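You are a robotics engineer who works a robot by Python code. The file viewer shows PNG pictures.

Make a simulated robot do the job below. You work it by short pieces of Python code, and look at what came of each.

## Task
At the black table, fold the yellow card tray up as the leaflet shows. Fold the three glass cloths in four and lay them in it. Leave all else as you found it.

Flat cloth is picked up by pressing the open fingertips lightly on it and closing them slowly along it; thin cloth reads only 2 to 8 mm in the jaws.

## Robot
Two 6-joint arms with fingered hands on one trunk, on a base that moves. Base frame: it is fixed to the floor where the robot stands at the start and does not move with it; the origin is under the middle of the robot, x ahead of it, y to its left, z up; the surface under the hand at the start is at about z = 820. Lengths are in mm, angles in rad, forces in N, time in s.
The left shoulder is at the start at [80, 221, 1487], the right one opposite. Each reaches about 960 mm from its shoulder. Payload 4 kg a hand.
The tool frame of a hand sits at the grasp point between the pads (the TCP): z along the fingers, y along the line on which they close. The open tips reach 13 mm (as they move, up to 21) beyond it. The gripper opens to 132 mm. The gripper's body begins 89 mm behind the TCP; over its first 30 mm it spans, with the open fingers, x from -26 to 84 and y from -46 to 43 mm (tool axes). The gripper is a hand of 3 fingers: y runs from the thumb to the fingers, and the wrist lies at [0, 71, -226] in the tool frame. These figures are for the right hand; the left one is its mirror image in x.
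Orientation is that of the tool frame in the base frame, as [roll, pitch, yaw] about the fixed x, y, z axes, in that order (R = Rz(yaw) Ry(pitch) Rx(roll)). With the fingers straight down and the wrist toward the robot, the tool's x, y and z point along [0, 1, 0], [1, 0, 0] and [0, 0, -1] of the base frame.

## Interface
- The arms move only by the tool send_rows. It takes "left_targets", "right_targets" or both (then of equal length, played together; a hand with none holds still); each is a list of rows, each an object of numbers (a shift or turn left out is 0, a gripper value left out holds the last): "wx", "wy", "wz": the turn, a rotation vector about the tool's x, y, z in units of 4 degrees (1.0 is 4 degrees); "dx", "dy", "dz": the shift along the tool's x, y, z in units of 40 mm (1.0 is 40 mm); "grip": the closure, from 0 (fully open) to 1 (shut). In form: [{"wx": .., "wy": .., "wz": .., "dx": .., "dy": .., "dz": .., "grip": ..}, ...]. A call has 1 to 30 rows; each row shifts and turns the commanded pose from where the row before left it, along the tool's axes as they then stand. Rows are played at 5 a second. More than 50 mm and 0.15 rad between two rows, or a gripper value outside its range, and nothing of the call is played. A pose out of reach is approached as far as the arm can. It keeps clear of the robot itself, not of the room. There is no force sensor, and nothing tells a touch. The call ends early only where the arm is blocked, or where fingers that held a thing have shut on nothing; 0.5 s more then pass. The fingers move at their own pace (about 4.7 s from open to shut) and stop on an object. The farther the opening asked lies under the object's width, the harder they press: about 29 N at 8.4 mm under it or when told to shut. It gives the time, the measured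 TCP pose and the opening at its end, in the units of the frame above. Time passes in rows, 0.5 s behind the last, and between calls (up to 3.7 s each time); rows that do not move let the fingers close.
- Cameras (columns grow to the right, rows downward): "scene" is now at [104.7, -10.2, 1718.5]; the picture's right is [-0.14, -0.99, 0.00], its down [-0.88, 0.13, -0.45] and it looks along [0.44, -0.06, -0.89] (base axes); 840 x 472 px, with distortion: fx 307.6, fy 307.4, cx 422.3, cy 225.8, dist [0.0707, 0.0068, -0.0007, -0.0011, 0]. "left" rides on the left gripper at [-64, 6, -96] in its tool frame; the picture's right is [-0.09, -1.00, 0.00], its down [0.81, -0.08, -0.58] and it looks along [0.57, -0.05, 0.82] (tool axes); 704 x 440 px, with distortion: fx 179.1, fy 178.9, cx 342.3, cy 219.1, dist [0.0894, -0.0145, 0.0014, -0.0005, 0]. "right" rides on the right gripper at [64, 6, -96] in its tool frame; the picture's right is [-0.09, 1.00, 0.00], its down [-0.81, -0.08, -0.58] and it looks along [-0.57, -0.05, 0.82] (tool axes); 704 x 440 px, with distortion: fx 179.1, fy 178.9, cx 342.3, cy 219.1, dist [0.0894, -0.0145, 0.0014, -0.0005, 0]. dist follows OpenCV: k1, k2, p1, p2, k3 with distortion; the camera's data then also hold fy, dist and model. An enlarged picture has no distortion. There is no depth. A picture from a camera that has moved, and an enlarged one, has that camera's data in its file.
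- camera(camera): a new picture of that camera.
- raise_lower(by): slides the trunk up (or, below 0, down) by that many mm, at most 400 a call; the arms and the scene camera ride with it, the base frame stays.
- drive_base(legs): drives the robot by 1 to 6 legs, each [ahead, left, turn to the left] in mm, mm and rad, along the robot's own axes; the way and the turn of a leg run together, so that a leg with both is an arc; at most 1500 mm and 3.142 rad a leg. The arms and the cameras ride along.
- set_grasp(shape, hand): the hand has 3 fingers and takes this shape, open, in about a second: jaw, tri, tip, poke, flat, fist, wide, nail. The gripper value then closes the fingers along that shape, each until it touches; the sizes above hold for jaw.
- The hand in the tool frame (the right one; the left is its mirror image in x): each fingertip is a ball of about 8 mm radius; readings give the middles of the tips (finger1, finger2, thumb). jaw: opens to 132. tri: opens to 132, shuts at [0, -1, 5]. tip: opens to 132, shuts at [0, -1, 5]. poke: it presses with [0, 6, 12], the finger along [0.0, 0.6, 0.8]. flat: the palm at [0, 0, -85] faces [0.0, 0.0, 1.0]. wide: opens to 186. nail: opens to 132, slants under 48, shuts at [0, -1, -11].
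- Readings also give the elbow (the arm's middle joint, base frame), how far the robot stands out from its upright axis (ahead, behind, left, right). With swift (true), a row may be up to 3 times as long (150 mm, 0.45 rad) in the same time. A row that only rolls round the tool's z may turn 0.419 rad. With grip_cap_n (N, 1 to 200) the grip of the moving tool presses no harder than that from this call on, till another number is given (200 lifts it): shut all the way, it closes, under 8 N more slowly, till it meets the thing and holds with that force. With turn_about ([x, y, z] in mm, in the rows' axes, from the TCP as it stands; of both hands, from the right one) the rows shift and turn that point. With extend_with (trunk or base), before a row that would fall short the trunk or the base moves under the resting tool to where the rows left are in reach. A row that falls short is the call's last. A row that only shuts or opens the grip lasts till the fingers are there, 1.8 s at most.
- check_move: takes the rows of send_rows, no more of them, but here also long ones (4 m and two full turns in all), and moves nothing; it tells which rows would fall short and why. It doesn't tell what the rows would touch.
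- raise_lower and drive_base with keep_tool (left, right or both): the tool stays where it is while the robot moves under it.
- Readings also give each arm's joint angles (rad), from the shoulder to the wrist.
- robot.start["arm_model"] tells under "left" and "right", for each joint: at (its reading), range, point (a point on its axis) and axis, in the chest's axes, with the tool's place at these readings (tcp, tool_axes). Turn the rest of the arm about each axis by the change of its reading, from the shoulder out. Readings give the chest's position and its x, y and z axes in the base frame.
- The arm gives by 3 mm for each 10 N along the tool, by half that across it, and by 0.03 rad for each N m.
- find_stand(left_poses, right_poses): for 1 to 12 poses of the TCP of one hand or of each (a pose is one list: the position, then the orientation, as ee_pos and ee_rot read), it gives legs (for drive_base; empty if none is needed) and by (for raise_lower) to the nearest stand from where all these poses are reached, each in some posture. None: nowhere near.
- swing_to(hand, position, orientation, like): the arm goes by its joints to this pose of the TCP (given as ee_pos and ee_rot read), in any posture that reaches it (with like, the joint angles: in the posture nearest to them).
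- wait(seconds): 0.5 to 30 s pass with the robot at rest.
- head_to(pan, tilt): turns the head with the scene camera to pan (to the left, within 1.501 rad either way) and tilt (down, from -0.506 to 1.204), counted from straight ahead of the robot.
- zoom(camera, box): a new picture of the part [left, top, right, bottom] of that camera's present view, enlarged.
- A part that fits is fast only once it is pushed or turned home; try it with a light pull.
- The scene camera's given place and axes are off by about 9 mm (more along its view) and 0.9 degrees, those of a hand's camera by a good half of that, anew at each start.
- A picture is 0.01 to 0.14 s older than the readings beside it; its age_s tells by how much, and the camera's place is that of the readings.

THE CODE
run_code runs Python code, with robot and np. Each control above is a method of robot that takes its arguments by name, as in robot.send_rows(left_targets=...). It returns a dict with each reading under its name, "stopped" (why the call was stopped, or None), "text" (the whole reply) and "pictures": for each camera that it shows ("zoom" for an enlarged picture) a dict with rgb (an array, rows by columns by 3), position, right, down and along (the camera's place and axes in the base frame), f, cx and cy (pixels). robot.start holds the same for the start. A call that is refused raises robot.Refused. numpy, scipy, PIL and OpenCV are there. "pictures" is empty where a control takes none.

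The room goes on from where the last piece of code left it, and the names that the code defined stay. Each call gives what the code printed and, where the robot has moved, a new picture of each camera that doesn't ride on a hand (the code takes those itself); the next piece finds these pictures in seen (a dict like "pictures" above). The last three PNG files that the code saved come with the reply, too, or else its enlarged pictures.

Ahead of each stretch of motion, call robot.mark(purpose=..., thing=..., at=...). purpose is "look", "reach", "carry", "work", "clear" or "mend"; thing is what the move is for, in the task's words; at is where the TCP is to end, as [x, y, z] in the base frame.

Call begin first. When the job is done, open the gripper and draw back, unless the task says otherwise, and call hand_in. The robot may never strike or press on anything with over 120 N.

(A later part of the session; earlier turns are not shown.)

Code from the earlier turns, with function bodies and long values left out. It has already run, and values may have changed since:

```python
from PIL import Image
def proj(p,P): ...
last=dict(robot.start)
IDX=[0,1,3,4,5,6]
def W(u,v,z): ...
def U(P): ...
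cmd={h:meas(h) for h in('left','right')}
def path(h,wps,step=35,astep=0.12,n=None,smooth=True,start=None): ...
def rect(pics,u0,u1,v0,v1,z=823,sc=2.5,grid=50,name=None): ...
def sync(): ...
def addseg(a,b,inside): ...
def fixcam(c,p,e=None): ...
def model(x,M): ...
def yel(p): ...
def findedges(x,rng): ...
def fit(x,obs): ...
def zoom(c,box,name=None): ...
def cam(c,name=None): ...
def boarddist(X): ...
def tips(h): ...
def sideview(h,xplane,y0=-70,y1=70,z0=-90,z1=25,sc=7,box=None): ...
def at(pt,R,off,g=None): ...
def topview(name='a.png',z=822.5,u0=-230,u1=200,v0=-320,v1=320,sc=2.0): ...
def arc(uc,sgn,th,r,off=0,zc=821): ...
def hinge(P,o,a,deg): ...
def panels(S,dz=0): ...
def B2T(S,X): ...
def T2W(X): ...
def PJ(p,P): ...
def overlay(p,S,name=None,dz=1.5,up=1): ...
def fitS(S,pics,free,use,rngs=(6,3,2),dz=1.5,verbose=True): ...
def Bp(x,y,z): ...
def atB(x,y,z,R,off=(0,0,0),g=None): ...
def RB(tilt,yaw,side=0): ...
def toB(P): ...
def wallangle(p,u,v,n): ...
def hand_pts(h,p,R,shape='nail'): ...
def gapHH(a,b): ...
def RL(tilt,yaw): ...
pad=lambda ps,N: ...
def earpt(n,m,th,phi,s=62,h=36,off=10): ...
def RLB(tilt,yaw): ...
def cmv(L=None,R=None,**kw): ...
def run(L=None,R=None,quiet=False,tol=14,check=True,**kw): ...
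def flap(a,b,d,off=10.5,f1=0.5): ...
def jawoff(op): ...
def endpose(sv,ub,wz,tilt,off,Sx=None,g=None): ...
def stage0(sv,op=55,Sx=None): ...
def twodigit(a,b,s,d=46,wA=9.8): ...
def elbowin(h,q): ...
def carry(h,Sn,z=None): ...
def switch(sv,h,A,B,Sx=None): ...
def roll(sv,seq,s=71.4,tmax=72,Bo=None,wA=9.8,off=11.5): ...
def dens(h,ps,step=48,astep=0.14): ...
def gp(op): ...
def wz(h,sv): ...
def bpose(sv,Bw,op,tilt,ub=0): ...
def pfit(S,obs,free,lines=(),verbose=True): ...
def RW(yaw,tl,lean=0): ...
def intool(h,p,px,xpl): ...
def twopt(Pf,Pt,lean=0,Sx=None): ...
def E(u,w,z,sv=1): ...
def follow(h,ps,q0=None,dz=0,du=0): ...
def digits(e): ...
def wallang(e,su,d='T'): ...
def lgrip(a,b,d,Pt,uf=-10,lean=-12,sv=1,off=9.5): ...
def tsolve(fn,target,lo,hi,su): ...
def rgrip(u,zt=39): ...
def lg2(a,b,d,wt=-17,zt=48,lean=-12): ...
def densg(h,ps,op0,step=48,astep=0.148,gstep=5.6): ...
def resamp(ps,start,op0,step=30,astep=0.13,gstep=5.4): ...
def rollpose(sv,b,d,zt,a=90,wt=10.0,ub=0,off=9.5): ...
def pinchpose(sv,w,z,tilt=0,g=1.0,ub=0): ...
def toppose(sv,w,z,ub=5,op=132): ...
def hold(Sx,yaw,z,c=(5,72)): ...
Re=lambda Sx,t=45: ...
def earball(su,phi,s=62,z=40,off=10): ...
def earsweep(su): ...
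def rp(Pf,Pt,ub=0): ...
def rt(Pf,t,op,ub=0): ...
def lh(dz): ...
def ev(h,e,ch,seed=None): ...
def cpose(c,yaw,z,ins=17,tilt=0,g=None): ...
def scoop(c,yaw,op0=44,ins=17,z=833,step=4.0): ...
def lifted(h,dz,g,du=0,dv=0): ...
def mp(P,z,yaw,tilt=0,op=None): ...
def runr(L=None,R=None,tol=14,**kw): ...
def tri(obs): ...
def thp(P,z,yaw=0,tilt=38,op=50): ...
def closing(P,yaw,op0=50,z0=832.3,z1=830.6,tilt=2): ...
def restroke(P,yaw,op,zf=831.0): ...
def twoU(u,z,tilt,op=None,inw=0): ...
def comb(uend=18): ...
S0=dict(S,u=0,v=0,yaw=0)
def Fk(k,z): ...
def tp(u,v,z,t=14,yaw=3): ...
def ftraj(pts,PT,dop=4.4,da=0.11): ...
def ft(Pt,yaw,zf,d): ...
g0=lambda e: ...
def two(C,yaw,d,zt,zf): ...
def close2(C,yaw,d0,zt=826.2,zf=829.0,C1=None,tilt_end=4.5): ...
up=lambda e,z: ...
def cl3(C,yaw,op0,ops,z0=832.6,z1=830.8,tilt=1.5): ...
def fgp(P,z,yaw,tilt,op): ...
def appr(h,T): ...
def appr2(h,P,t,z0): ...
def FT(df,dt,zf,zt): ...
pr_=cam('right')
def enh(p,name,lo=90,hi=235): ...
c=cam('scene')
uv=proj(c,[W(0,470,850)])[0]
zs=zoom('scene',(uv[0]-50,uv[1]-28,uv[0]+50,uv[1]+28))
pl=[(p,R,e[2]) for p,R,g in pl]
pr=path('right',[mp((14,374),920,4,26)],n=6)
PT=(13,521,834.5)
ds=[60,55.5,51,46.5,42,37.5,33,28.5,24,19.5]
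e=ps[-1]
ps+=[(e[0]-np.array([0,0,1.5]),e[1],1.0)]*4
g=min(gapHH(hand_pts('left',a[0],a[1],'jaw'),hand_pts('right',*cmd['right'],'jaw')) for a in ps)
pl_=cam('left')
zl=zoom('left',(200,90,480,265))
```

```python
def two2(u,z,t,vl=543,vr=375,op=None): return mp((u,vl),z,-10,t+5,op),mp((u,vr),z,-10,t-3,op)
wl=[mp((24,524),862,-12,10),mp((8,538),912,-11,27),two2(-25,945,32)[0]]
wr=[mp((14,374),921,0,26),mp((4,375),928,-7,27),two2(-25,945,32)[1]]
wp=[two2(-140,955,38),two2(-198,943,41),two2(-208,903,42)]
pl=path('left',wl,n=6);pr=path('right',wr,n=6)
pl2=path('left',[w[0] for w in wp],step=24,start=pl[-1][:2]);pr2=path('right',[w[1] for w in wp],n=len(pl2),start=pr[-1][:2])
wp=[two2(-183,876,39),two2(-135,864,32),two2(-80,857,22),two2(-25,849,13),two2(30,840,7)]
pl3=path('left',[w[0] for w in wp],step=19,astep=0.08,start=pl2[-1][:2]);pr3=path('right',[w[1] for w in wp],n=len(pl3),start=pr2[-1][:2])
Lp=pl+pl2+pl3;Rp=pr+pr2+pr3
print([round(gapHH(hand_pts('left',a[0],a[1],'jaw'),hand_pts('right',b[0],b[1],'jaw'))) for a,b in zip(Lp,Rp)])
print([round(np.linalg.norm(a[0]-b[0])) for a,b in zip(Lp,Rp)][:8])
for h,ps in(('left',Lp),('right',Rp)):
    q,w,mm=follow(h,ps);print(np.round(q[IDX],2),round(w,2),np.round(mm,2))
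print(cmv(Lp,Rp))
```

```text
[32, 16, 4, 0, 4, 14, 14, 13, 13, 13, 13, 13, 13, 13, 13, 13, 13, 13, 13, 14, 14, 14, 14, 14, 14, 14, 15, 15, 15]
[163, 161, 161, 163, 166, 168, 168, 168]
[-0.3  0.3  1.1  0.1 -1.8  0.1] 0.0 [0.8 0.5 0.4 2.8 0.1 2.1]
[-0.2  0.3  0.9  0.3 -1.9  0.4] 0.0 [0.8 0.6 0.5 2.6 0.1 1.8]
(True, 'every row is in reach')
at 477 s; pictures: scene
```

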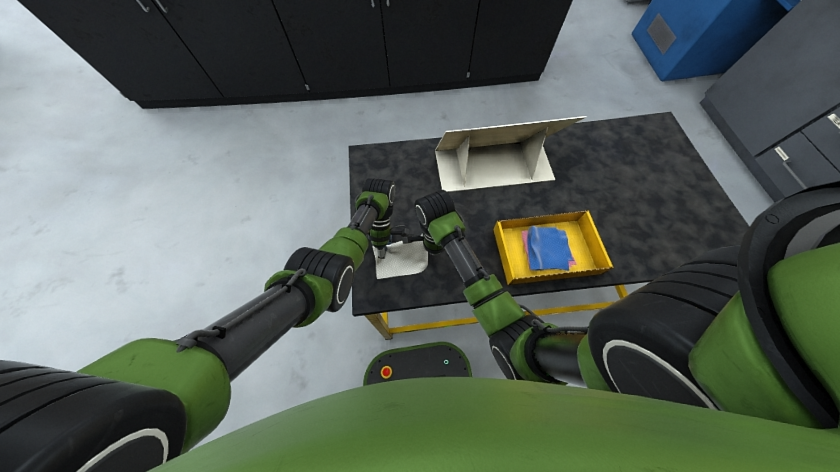

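```python
wl=[mp((20,525),862,-12,20),mp((2,538),906,-12,35),two2(-25,945,32)[0]]
wr=[mp((14,374),922,-7,24),mp((6,375),930,-10,25),two2(-25,945,32)[1]]
pl=path('left',wl,n=8);pr=path('right',wr,n=8)
Lp=pl+pl2+pl3;Rp=pr+pr2+pr3
G=[round(gapHH(hand_pts('left',a[0],a[1],'jaw'),hand_pts('right',b[0],b[1],'jaw'))) for a,b in zip(Lp,Rp)];print(G[:10],[round(np.linalg.norm(a[0]-b[0])) for a,b in zip(Lp,Rp)][:8])
assert min(G)>=10
robot.mark(purpose='work',thing='white glass cloth',at=[float(x) for x in Rp[-1][0]])
runr(L=pl+pl2[:4],R=pr+pr2[:4])
pl_=cam('left','b.png');pr_=cam('right','c.png');c=cam('scene');uv=proj(c,[W(-110,460,880)])[0];zs=zoom('scene',(uv[0]-70,uv[1]-40,uv[0]+70,uv[1]+40),'a.png')
```

```text
[42, 32, 25, 21, 21, 22, 17, 14, 14, 13] [166, 164, 163, 162, 163, 165, 166, 168]
left t 480.4 at [-121.9  543.3  955.5] err [-1.2  0.3  0.5] ang 0.005 w 8.4
right t 480.4 at [-121.4  374.8  955. ] err [-0.6 -0.2  0. ] ang 0.003 w 9.2
at 481 s; pictures: scene, b.png, c.png, a.png
```

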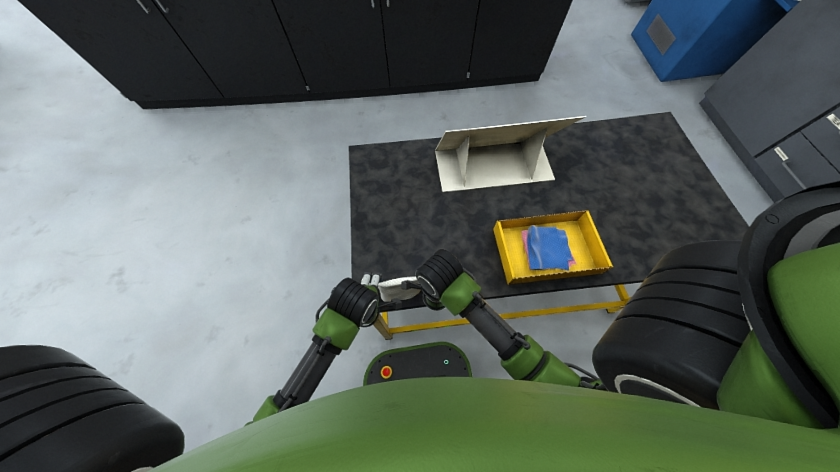

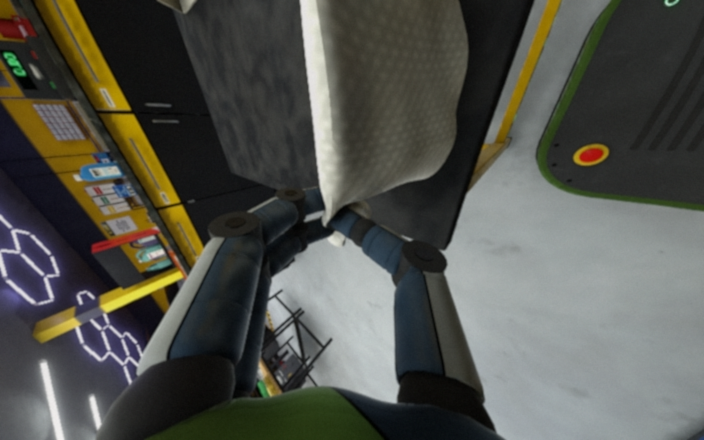

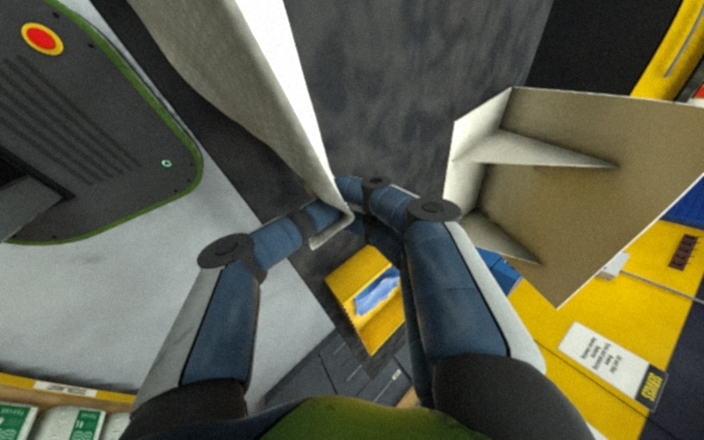

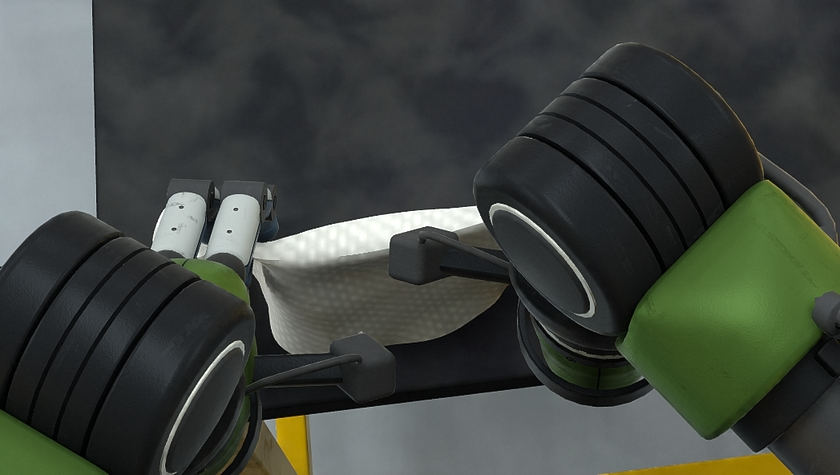

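```python
runr(L=pl2[4:]+pl3,R=pr2[4:]+pr3)
pl_=cam('left','b.png');pr_=cam('right','c.png');topview('a.png',821,-190,250,250,680,2.0);
```

```text
left t 485.9 at [ 29.9 543.1 839.7] err [-0.1  0.1 -0.3] ang 0.003 w 8.1
right t 485.9 at [ 30.8 375.2 839.8] err [ 0.8  0.2 -0.2] ang 0.005 w 9.2
at 486 s; pictures: scene, b.png, c.png, a.png
```

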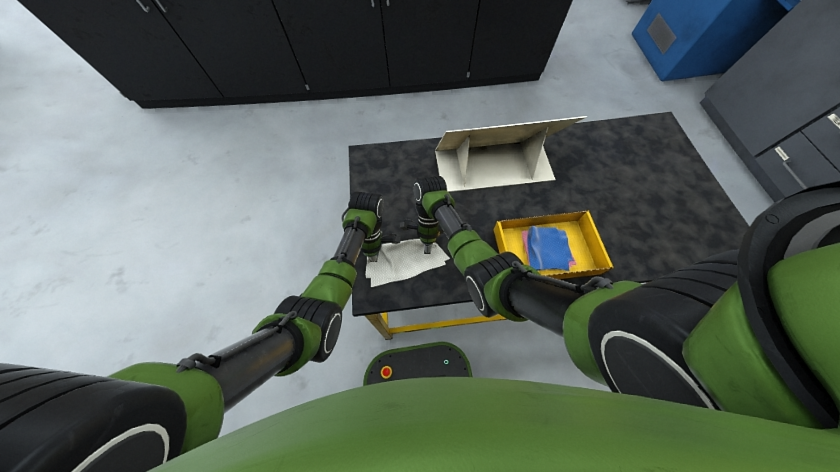

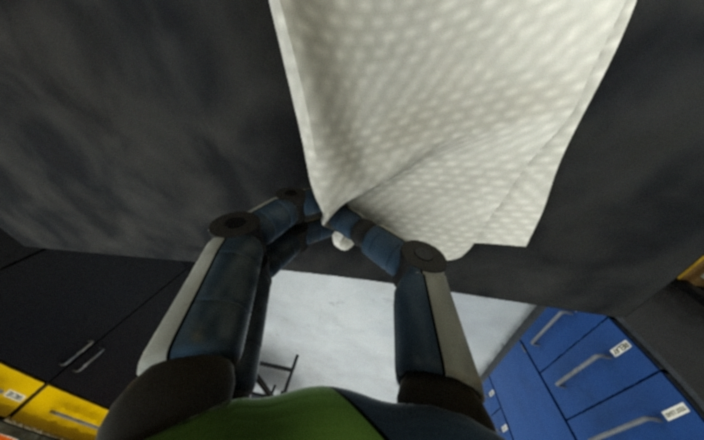

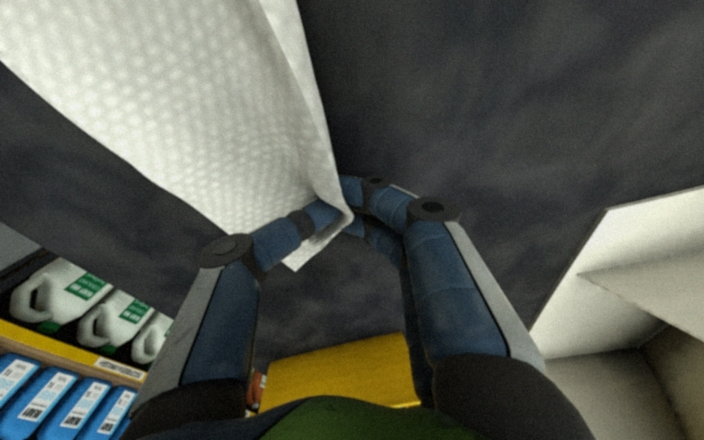

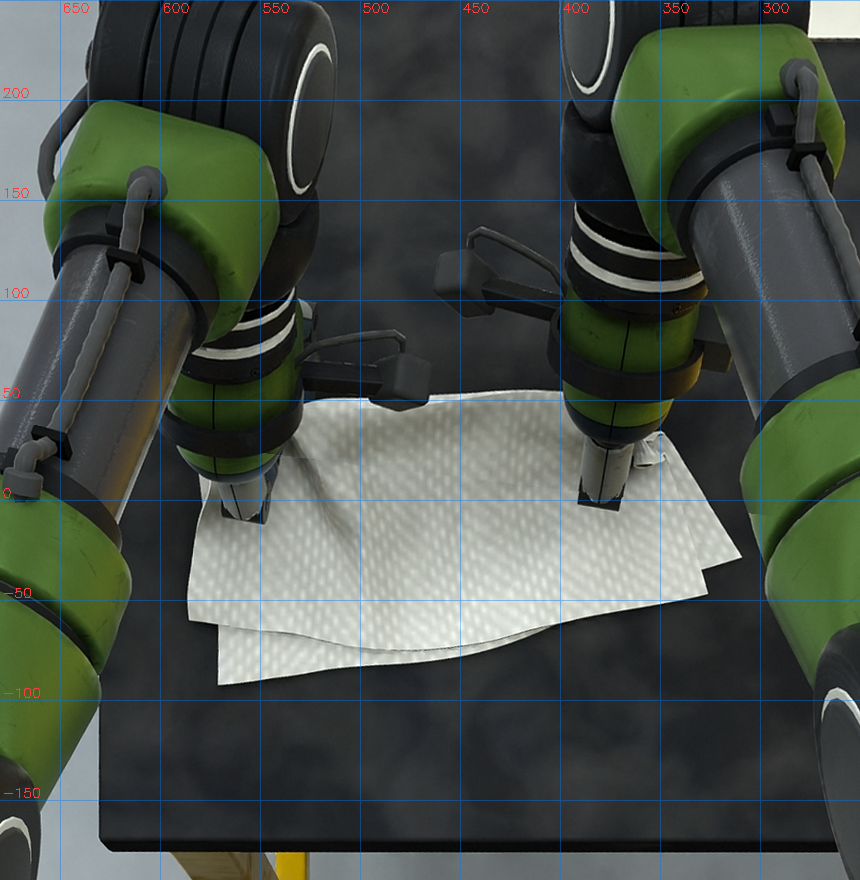

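```python
tl=tips('left')[2];tr=tips('right')[2];print(tl,tr)
seq=[(14,0),(20,0),(26,1),(32,2),(38,4),(44,6),(48,8),(48,10)]
pl=[thp((tl[0]-3,tl[1]+0.5),835.5+0.1*k,-10,12,op) for k,(op,f) in enumerate(seq)]
pr=[thp((tr[0]-2+1.6*f,tr[1]-0.2*f),835.5+0.2*k,-10,4+0.8*k,op) for k,(op,f) in enumerate(seq)]
G=[round(gapHH(hand_pts('left',a[0],a[1],'jaw'),hand_pts('right',b[0],b[1],'jaw'))) for a,b in zip(pl,pr)];print(G);assert min(G)>=10
robot.mark(purpose='clear',thing='white glass cloth',at=[float(x) for x in pr[-1][0]])
runr(L=pl,R=pr)
pl_=cam('left');zoom('left',(170,40,600,309),'b.png');pr_=cam('right');zoom('right',(100,40,530,309),'c.png');topview('a.png',821,-190,250,250,680,2.0);
```

```text
[ 25.8 543.4 838.8] [ 23.3 376.5 840.7]
[14, 13, 13, 13, 14, 15, 17, 18]
left t 488.5 at [ 52.6 538.4 847.1] err [-0.8 -0.1 -0.3] ang 0.004 w 47.3
right t 488.5 at [ 68.9 369.5 846.5] err [ 0.6  0.4 -0.3] ang 0.004 w 47.1
at 488 s; pictures: scene, b.png, c.png, a.png
```

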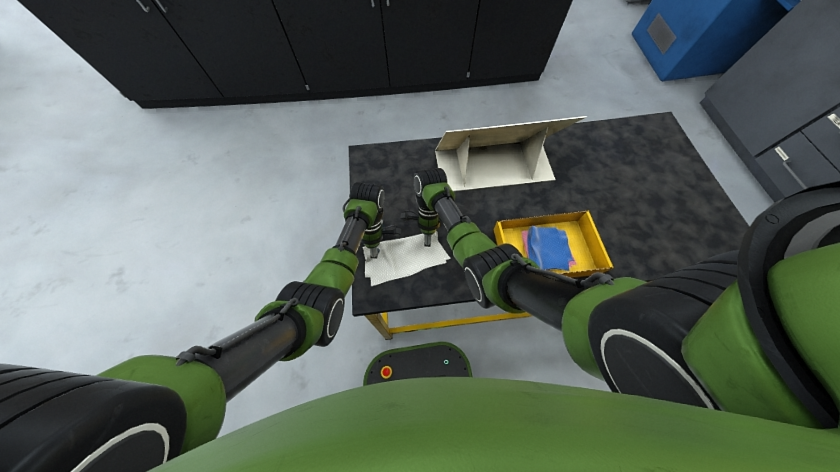

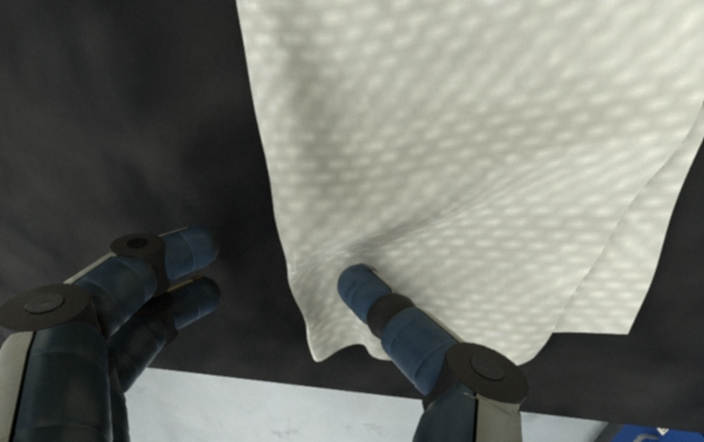

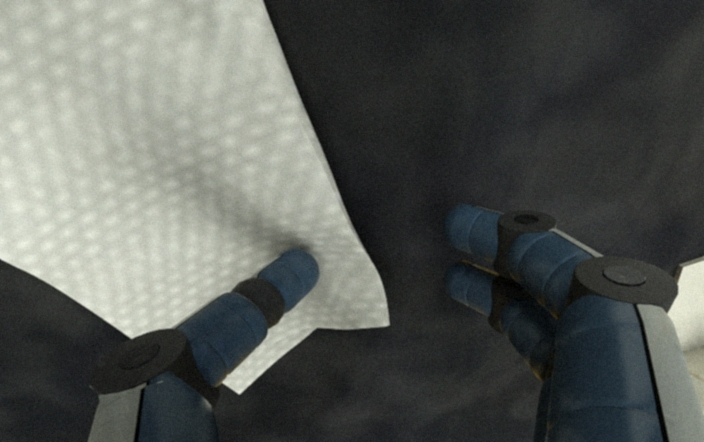

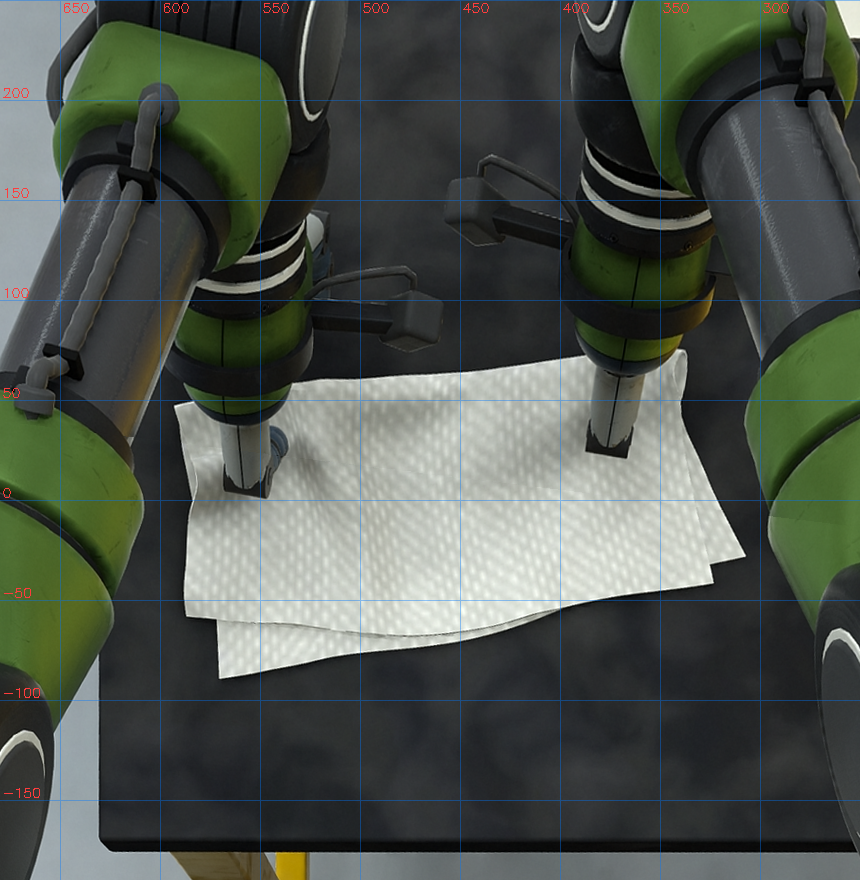

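```python
pl=path('left',[g0(thp((23,546),860,-10,14,48)),g0(thp((0,600),905,-5,26,48)),g0(thp((-30,690),930,0,34,48))],n=10)
pr=path('right',[g0(thp((37,374),862,-10,10,48)),mp((40,380),890,-35,6,56),mp((20,390),895,-65,3,56)],n=10)
G=[round(gapHH(hand_pts('left',a[0],a[1],'jaw'),hand_pts('right',b[0],b[1],'jaw'))) for a,b in zip(pl,pr)];print(G);assert min(G)>=10
robot.mark(purpose='reach',thing='white glass cloth',at=[float(x) for x in W(0,455,832)])
runr(L=pl,R=pr)
pr_=cam('right','c.png');T_=topview('a.png',823,-130,130,270,640,2.6)
c=cam('scene');uv=proj(c,[W(0,450,830)])[0];zs=zoom('scene',(uv[0]-55,uv[1]-31,uv[0]+55,uv[1]+31));enh(zs,'b.png',60,255)
```

```text
[22, 34, 51, 72, 91, 105, 120, 137, 155, 175]
left t 491.0 at [ -6.8 690.5 952.1] err [-1.4  0.5  0.1] ang 0.004 w 47.3
right t 491.0 at [ 20.3 390.8 895. ] err [ 0.3  0.8 -0. ] ang 0.006 w 55.2
at 491 s; pictures: scene, c.png, a.png, b.png
```

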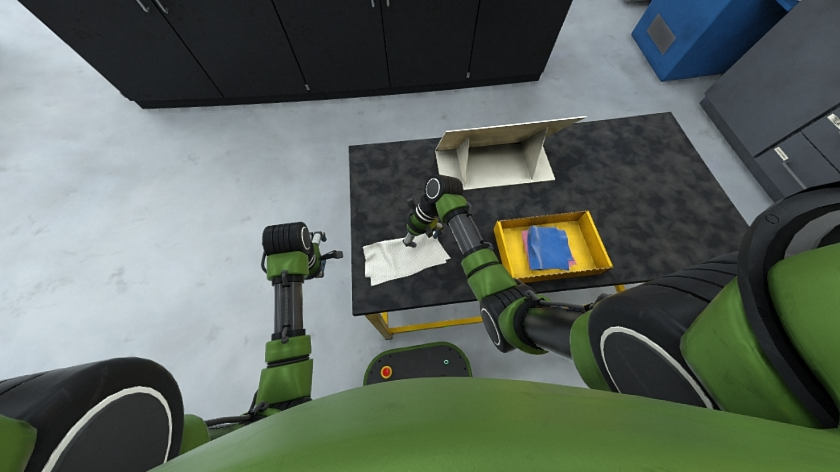

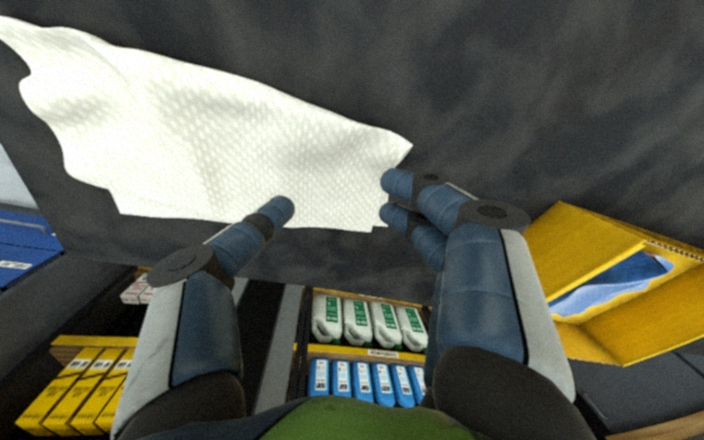

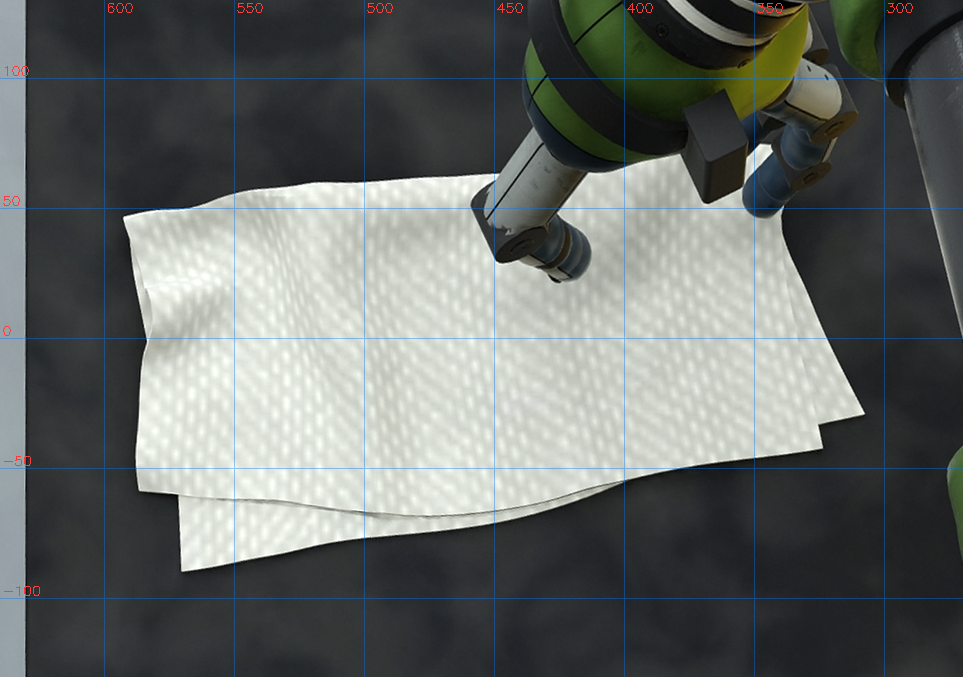

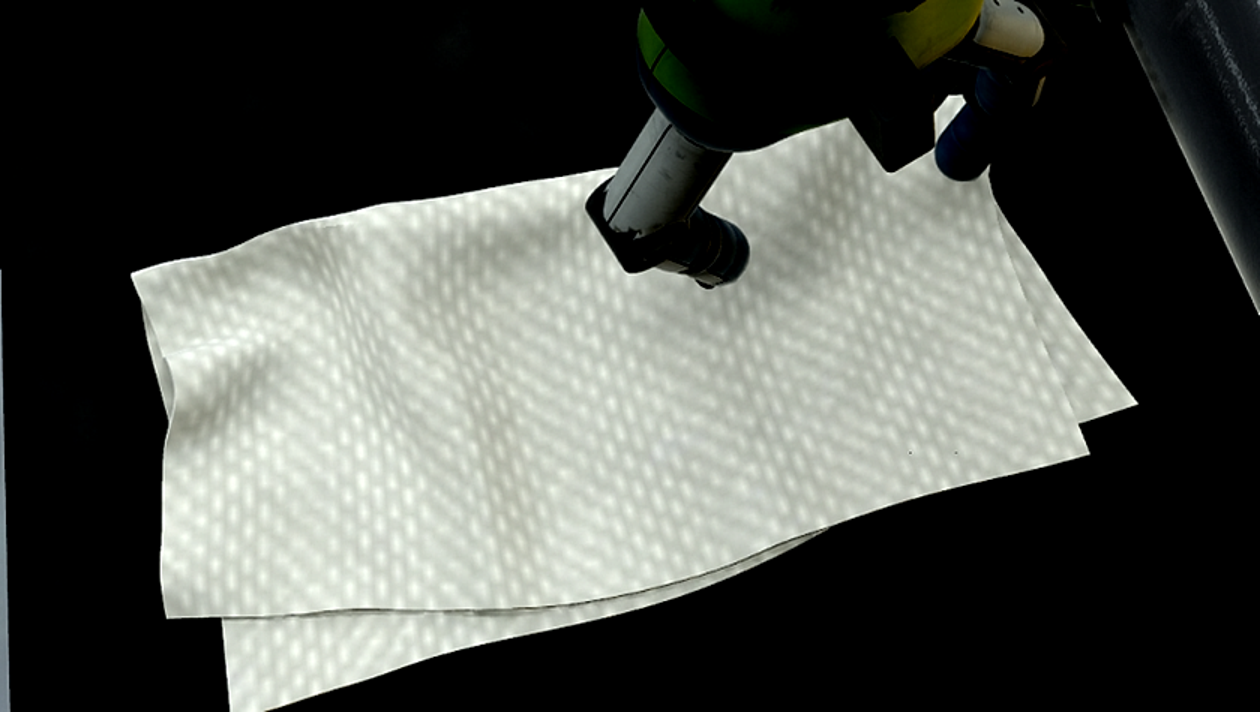

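```python
CB=(-2,453);YB=-82
ps=path('right',[mp((4,440),866,-78,2,56),mp(CB,843,YB,2,56),mp(CB,832.5,YB,2,56)],step=15,astep=0.1)
cl=cl3(CB,YB,56,[56,52.5,49,45.5,42,38.5,35,31.5],832.5,830.7,2.0)
q,w,mm=follow('right',ps+cl);print(np.round(q[IDX],2),round(w,2),np.round(mm,2))
robot.mark(purpose='reach',thing='white glass cloth',at=[float(x) for x in ps[-1][0]])
runr(R=ps+cl);print(tips('right'),last['right_fingertips'])
pr_=cam('right');zr=zoom('right',(120,10,580,298),'b.png');topview('a.png',823,-130,130,270,640,2.6);rect([pr_,zr],-130,130,270,640,z=823,sc=2.6,name='c.png');
```

```text
[-0.3  0.1  1.2  0.7 -1.2  1.6] 0.0 [1.5 1.3 1.1 2.2 0.4 1.4]
right t 495.2 at [ -0.8 454.6 835. ] err [1.2 1.6 3.5] ang 0.007 w 25.3
[[ 14.  436.9 830.7]
 [-11.2 432.3 830.5]
 [ -3.9 472.9 831.3]] [[12.2, 19.4, 5.1], [-13.4, 20.4, 5.2], [-0.5, -18.7, 3.0]]
at 495 s; pictures: scene, b.png, a.png, c.png
```

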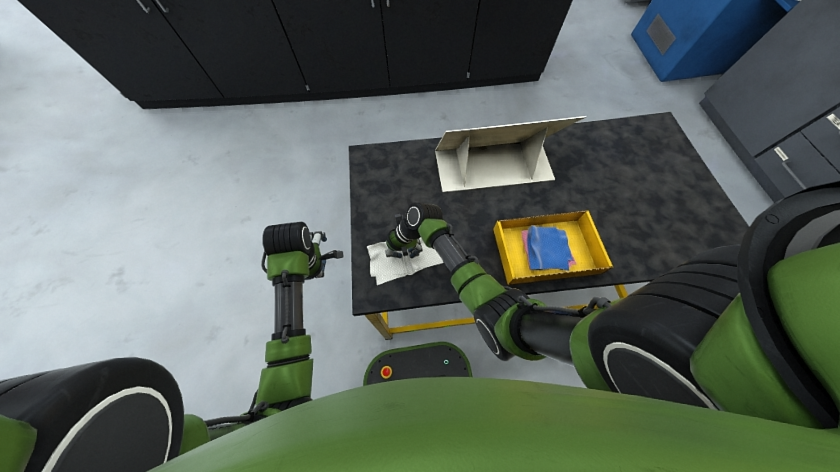

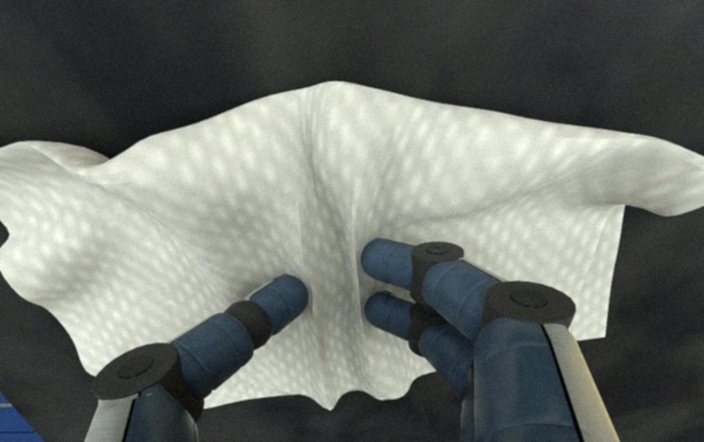

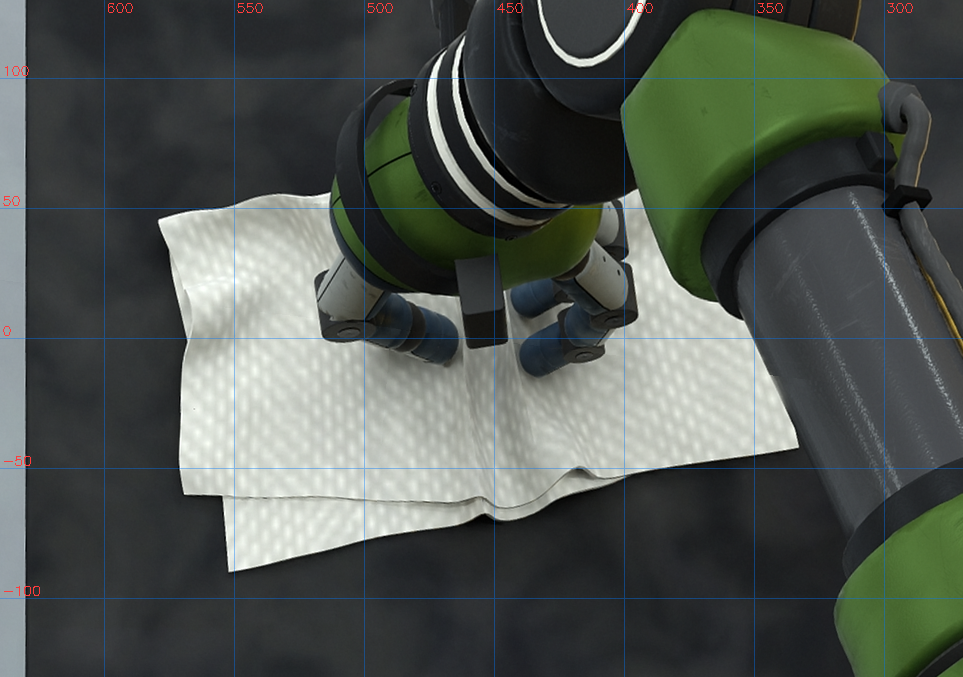

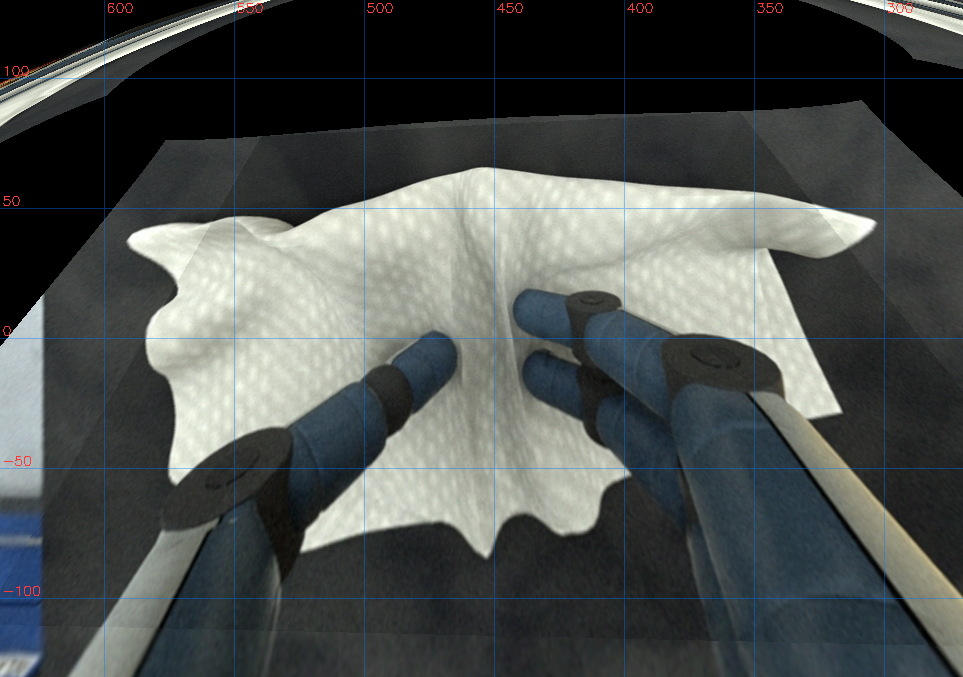

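```python
ps=cl3(CB,YB,56,[28,24.5,21,17.5,14,8,0,0,0],832.5,830.5,1.3)
runr(R=ps);print(tips('right'),last['right_fingertips'])
pr_=cam('right');zr=zoom('right',(220,110,460,260),'b.png');topview('a.png',823,-130,130,270,640,2.6);rect([pr_,zr],-130,130,270,640,z=823,sc=2.6,name='c.png');
```

```text
right t 497.6 at [ -1.  453.6 833. ] err [1.  0.6 2.5] ang 0.005 w 13.2
[[ 12.2 445.6 830.6]
 [-12.  442.3 831.2]
 [ -2.3 461.7 832.8]] [[11.9, 9.7, 2.7], [-12.5, 9.6, 2.0], [-0.2, -8.2, 0.0]]
at 498 s; pictures: scene, b.png, a.png, c.png
```

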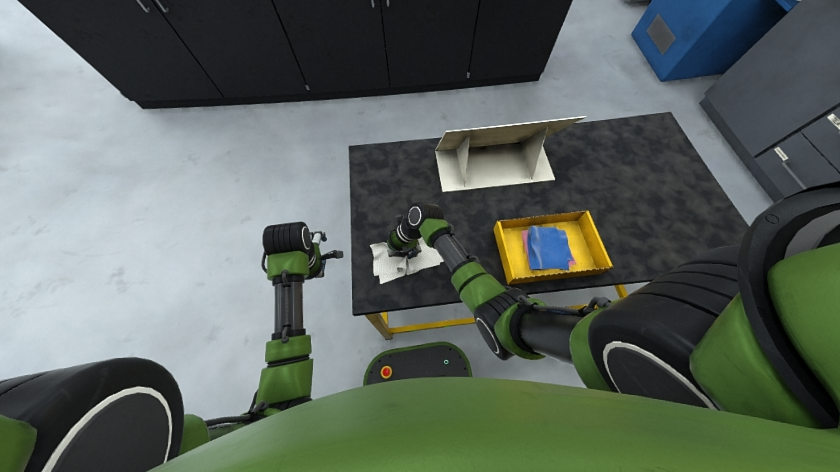

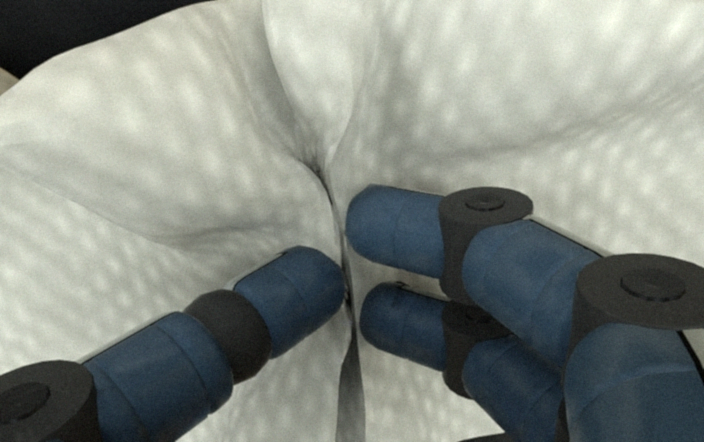

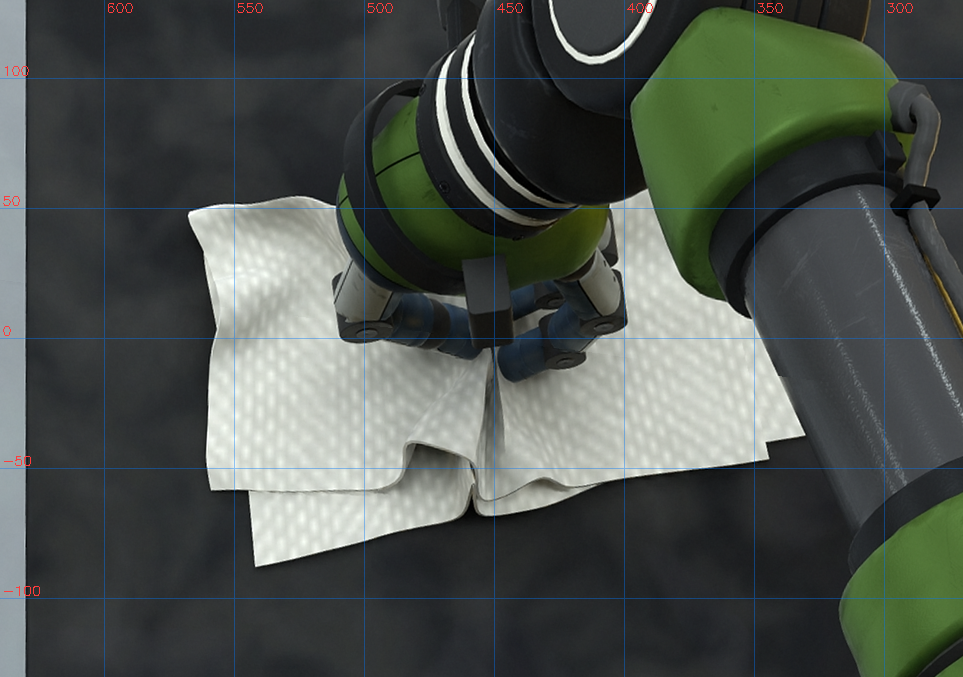

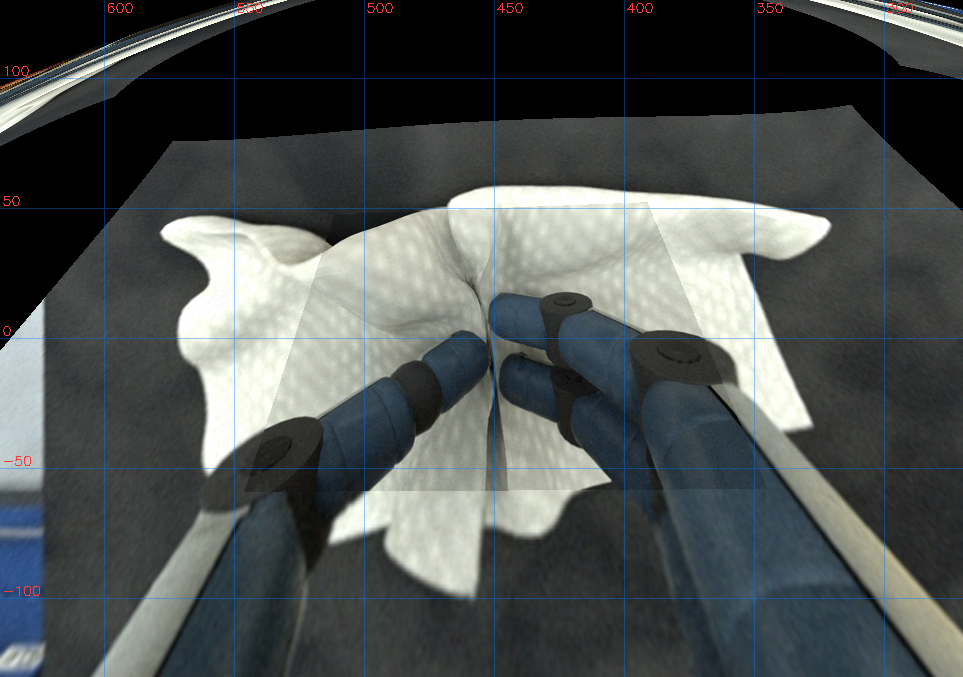

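```python
ps=path('right',[mp(CB,868,YB,1.3)],n=4)
robot.mark(purpose='carry',thing='white glass cloth',at=[float(x) for x in ps[-1][0]])
runr(R=ps);print(tips('right'),last['right_fingertips'])
pr_=cam('right');zr=zoom('right',(280,160,390,229));enh(zr,'b.png',20,235);zr=zoom('right',(150,40,530,278));enh(zr,'c.png',20,235)
c=cam('scene');uv=proj(c,[W(-10,455,850)])[0];zs=zoom('scene',(uv[0]-40,uv[1]-22,uv[0]+40,uv[1]+23));enh(zs,'a.png',20,255)
```

```text
right t 498.9 at [ -2.1 453.7 868.1] err [-0.1  0.7  0.1] ang 0.002 w 12.8
[[ 11.1 445.7 865.6]
 [-13.1 442.4 866.3]
 [ -3.4 461.8 867.9]] [[11.9, 9.7, 2.7], [-12.5, 9.6, 2.0], [-0.2, -8.2, 0.0]]
at 499 s; pictures: scene, b.png, c.png, a.png
```

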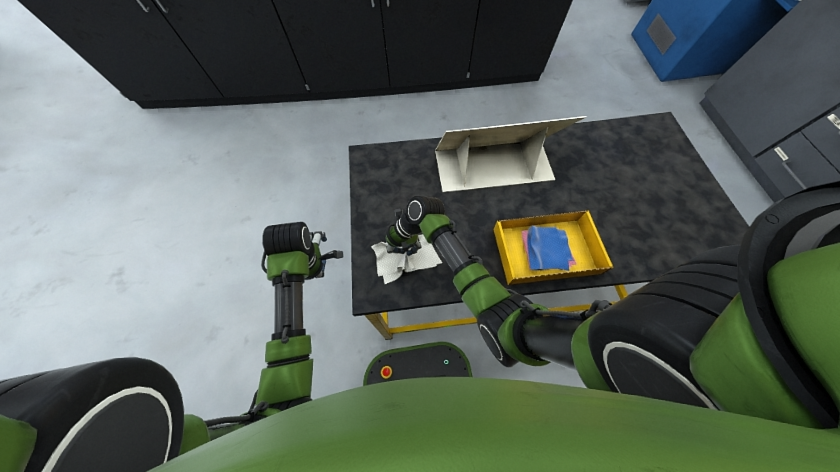

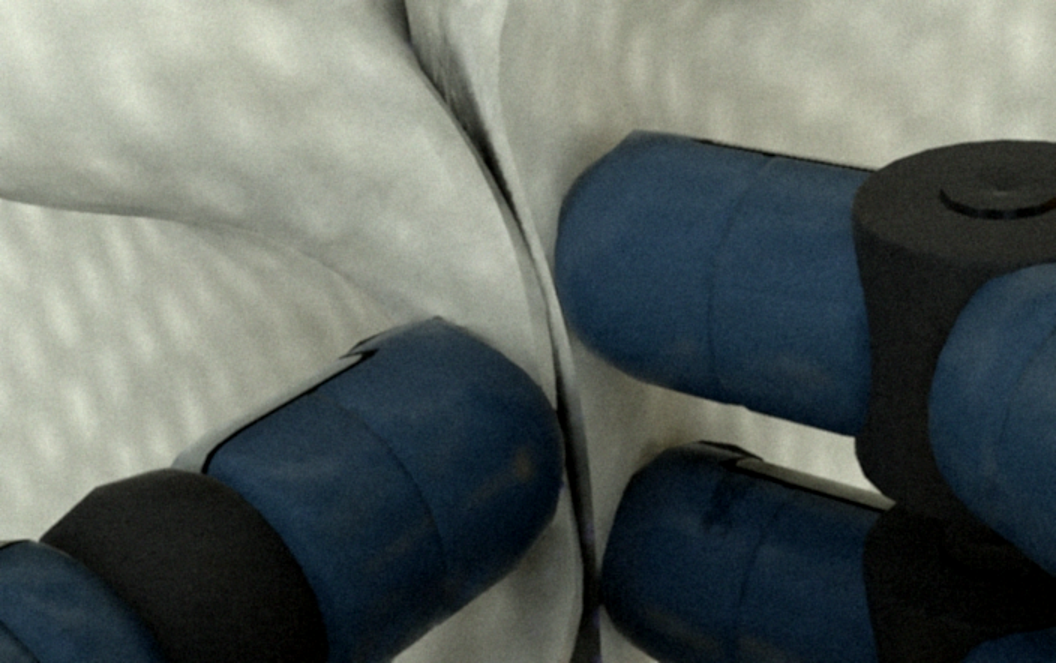

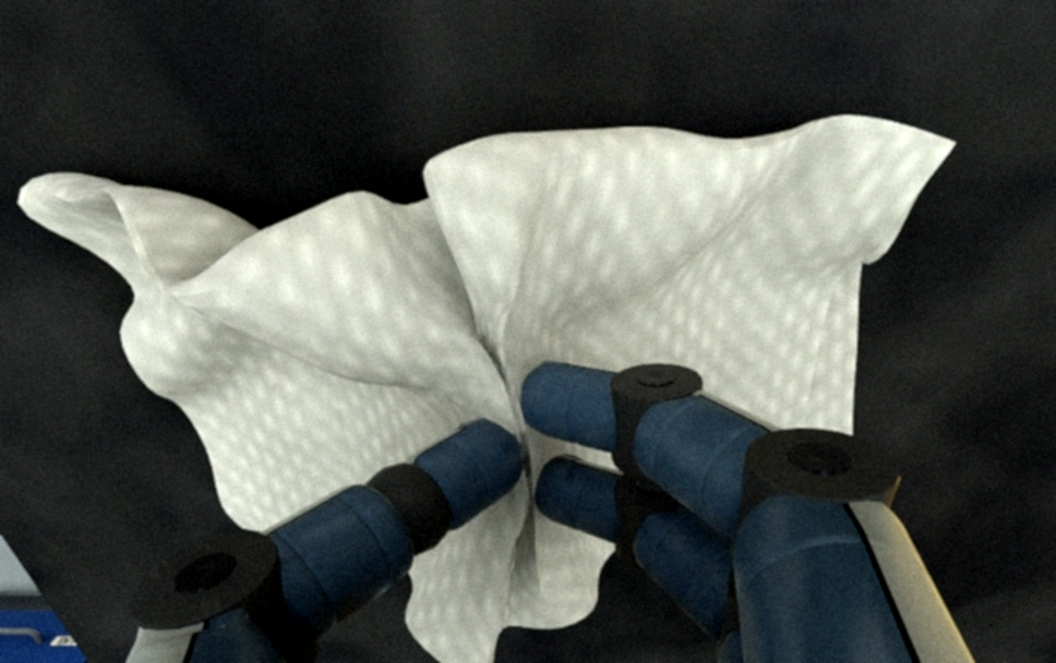

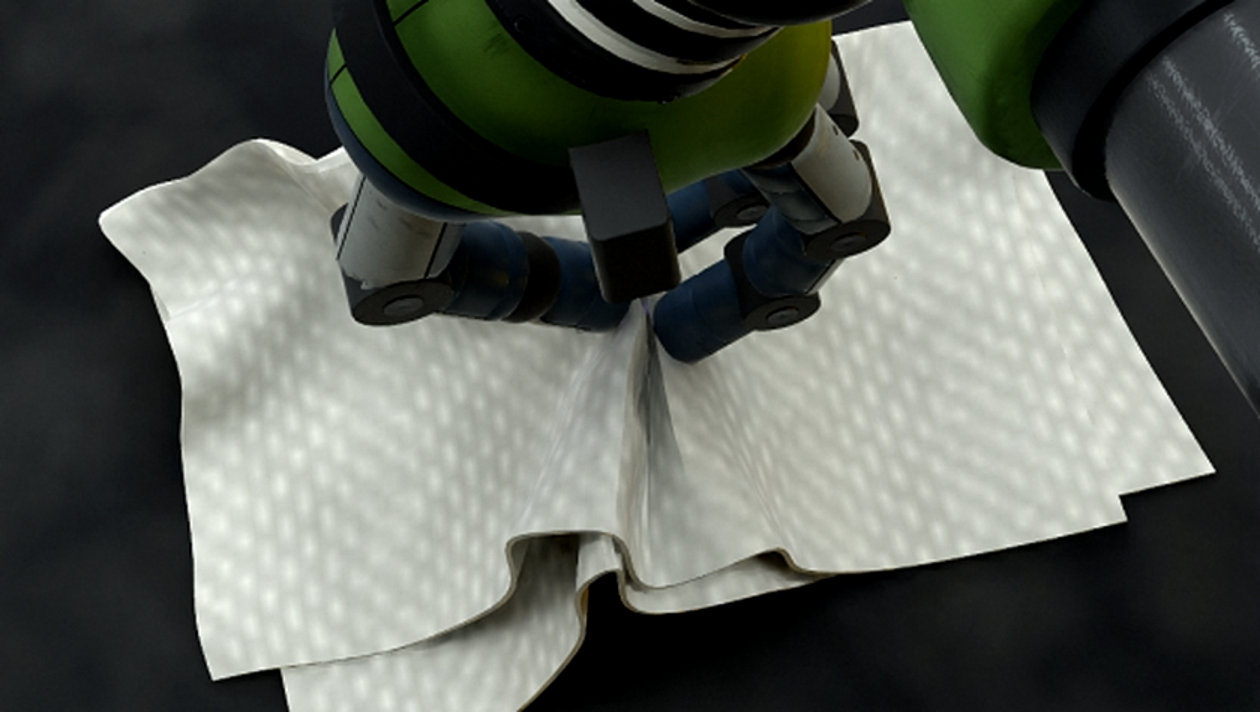

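```python
ps=[mp(CB,z,YB,1.5) for z in(858,848,840)]+[mp(CB,z,YB,1.5,86) for z in(839,839,839.5,840,840.5,841,841.5,842,842.5,843,843,843,843)]
robot.mark(purpose='mend',thing='white glass cloth',at=[float(x) for x in ps[-1][0]])
runr(R=ps);print(tips('right'),last['right_fingertips'])
pr_=cam('right');zr=zoom('right',(120,10,580,298));enh(zr,'b.png',20,245);topview('a.png',823,-130,130,270,640,2.6);rect([pr_,zr],-130,130,270,640,z=823,sc=2.6,name='c.png');
```

```text
right t 502.9 at [ -2.  453.8 842.7] err [ 0.   0.8 -0.3] ang 0.002 w 85.8
[[ 17.3 404.2 839. ]
 [ -6.7 401.5 838.8]
 [ -9.2 504.5 836.7]] [[12.2, 51.7, 5.0], [-12.0, 51.1, 5.2], [-0.1, -51.3, 4.7]]
at 503 s; pictures: scene, b.png, a.png, c.png
```

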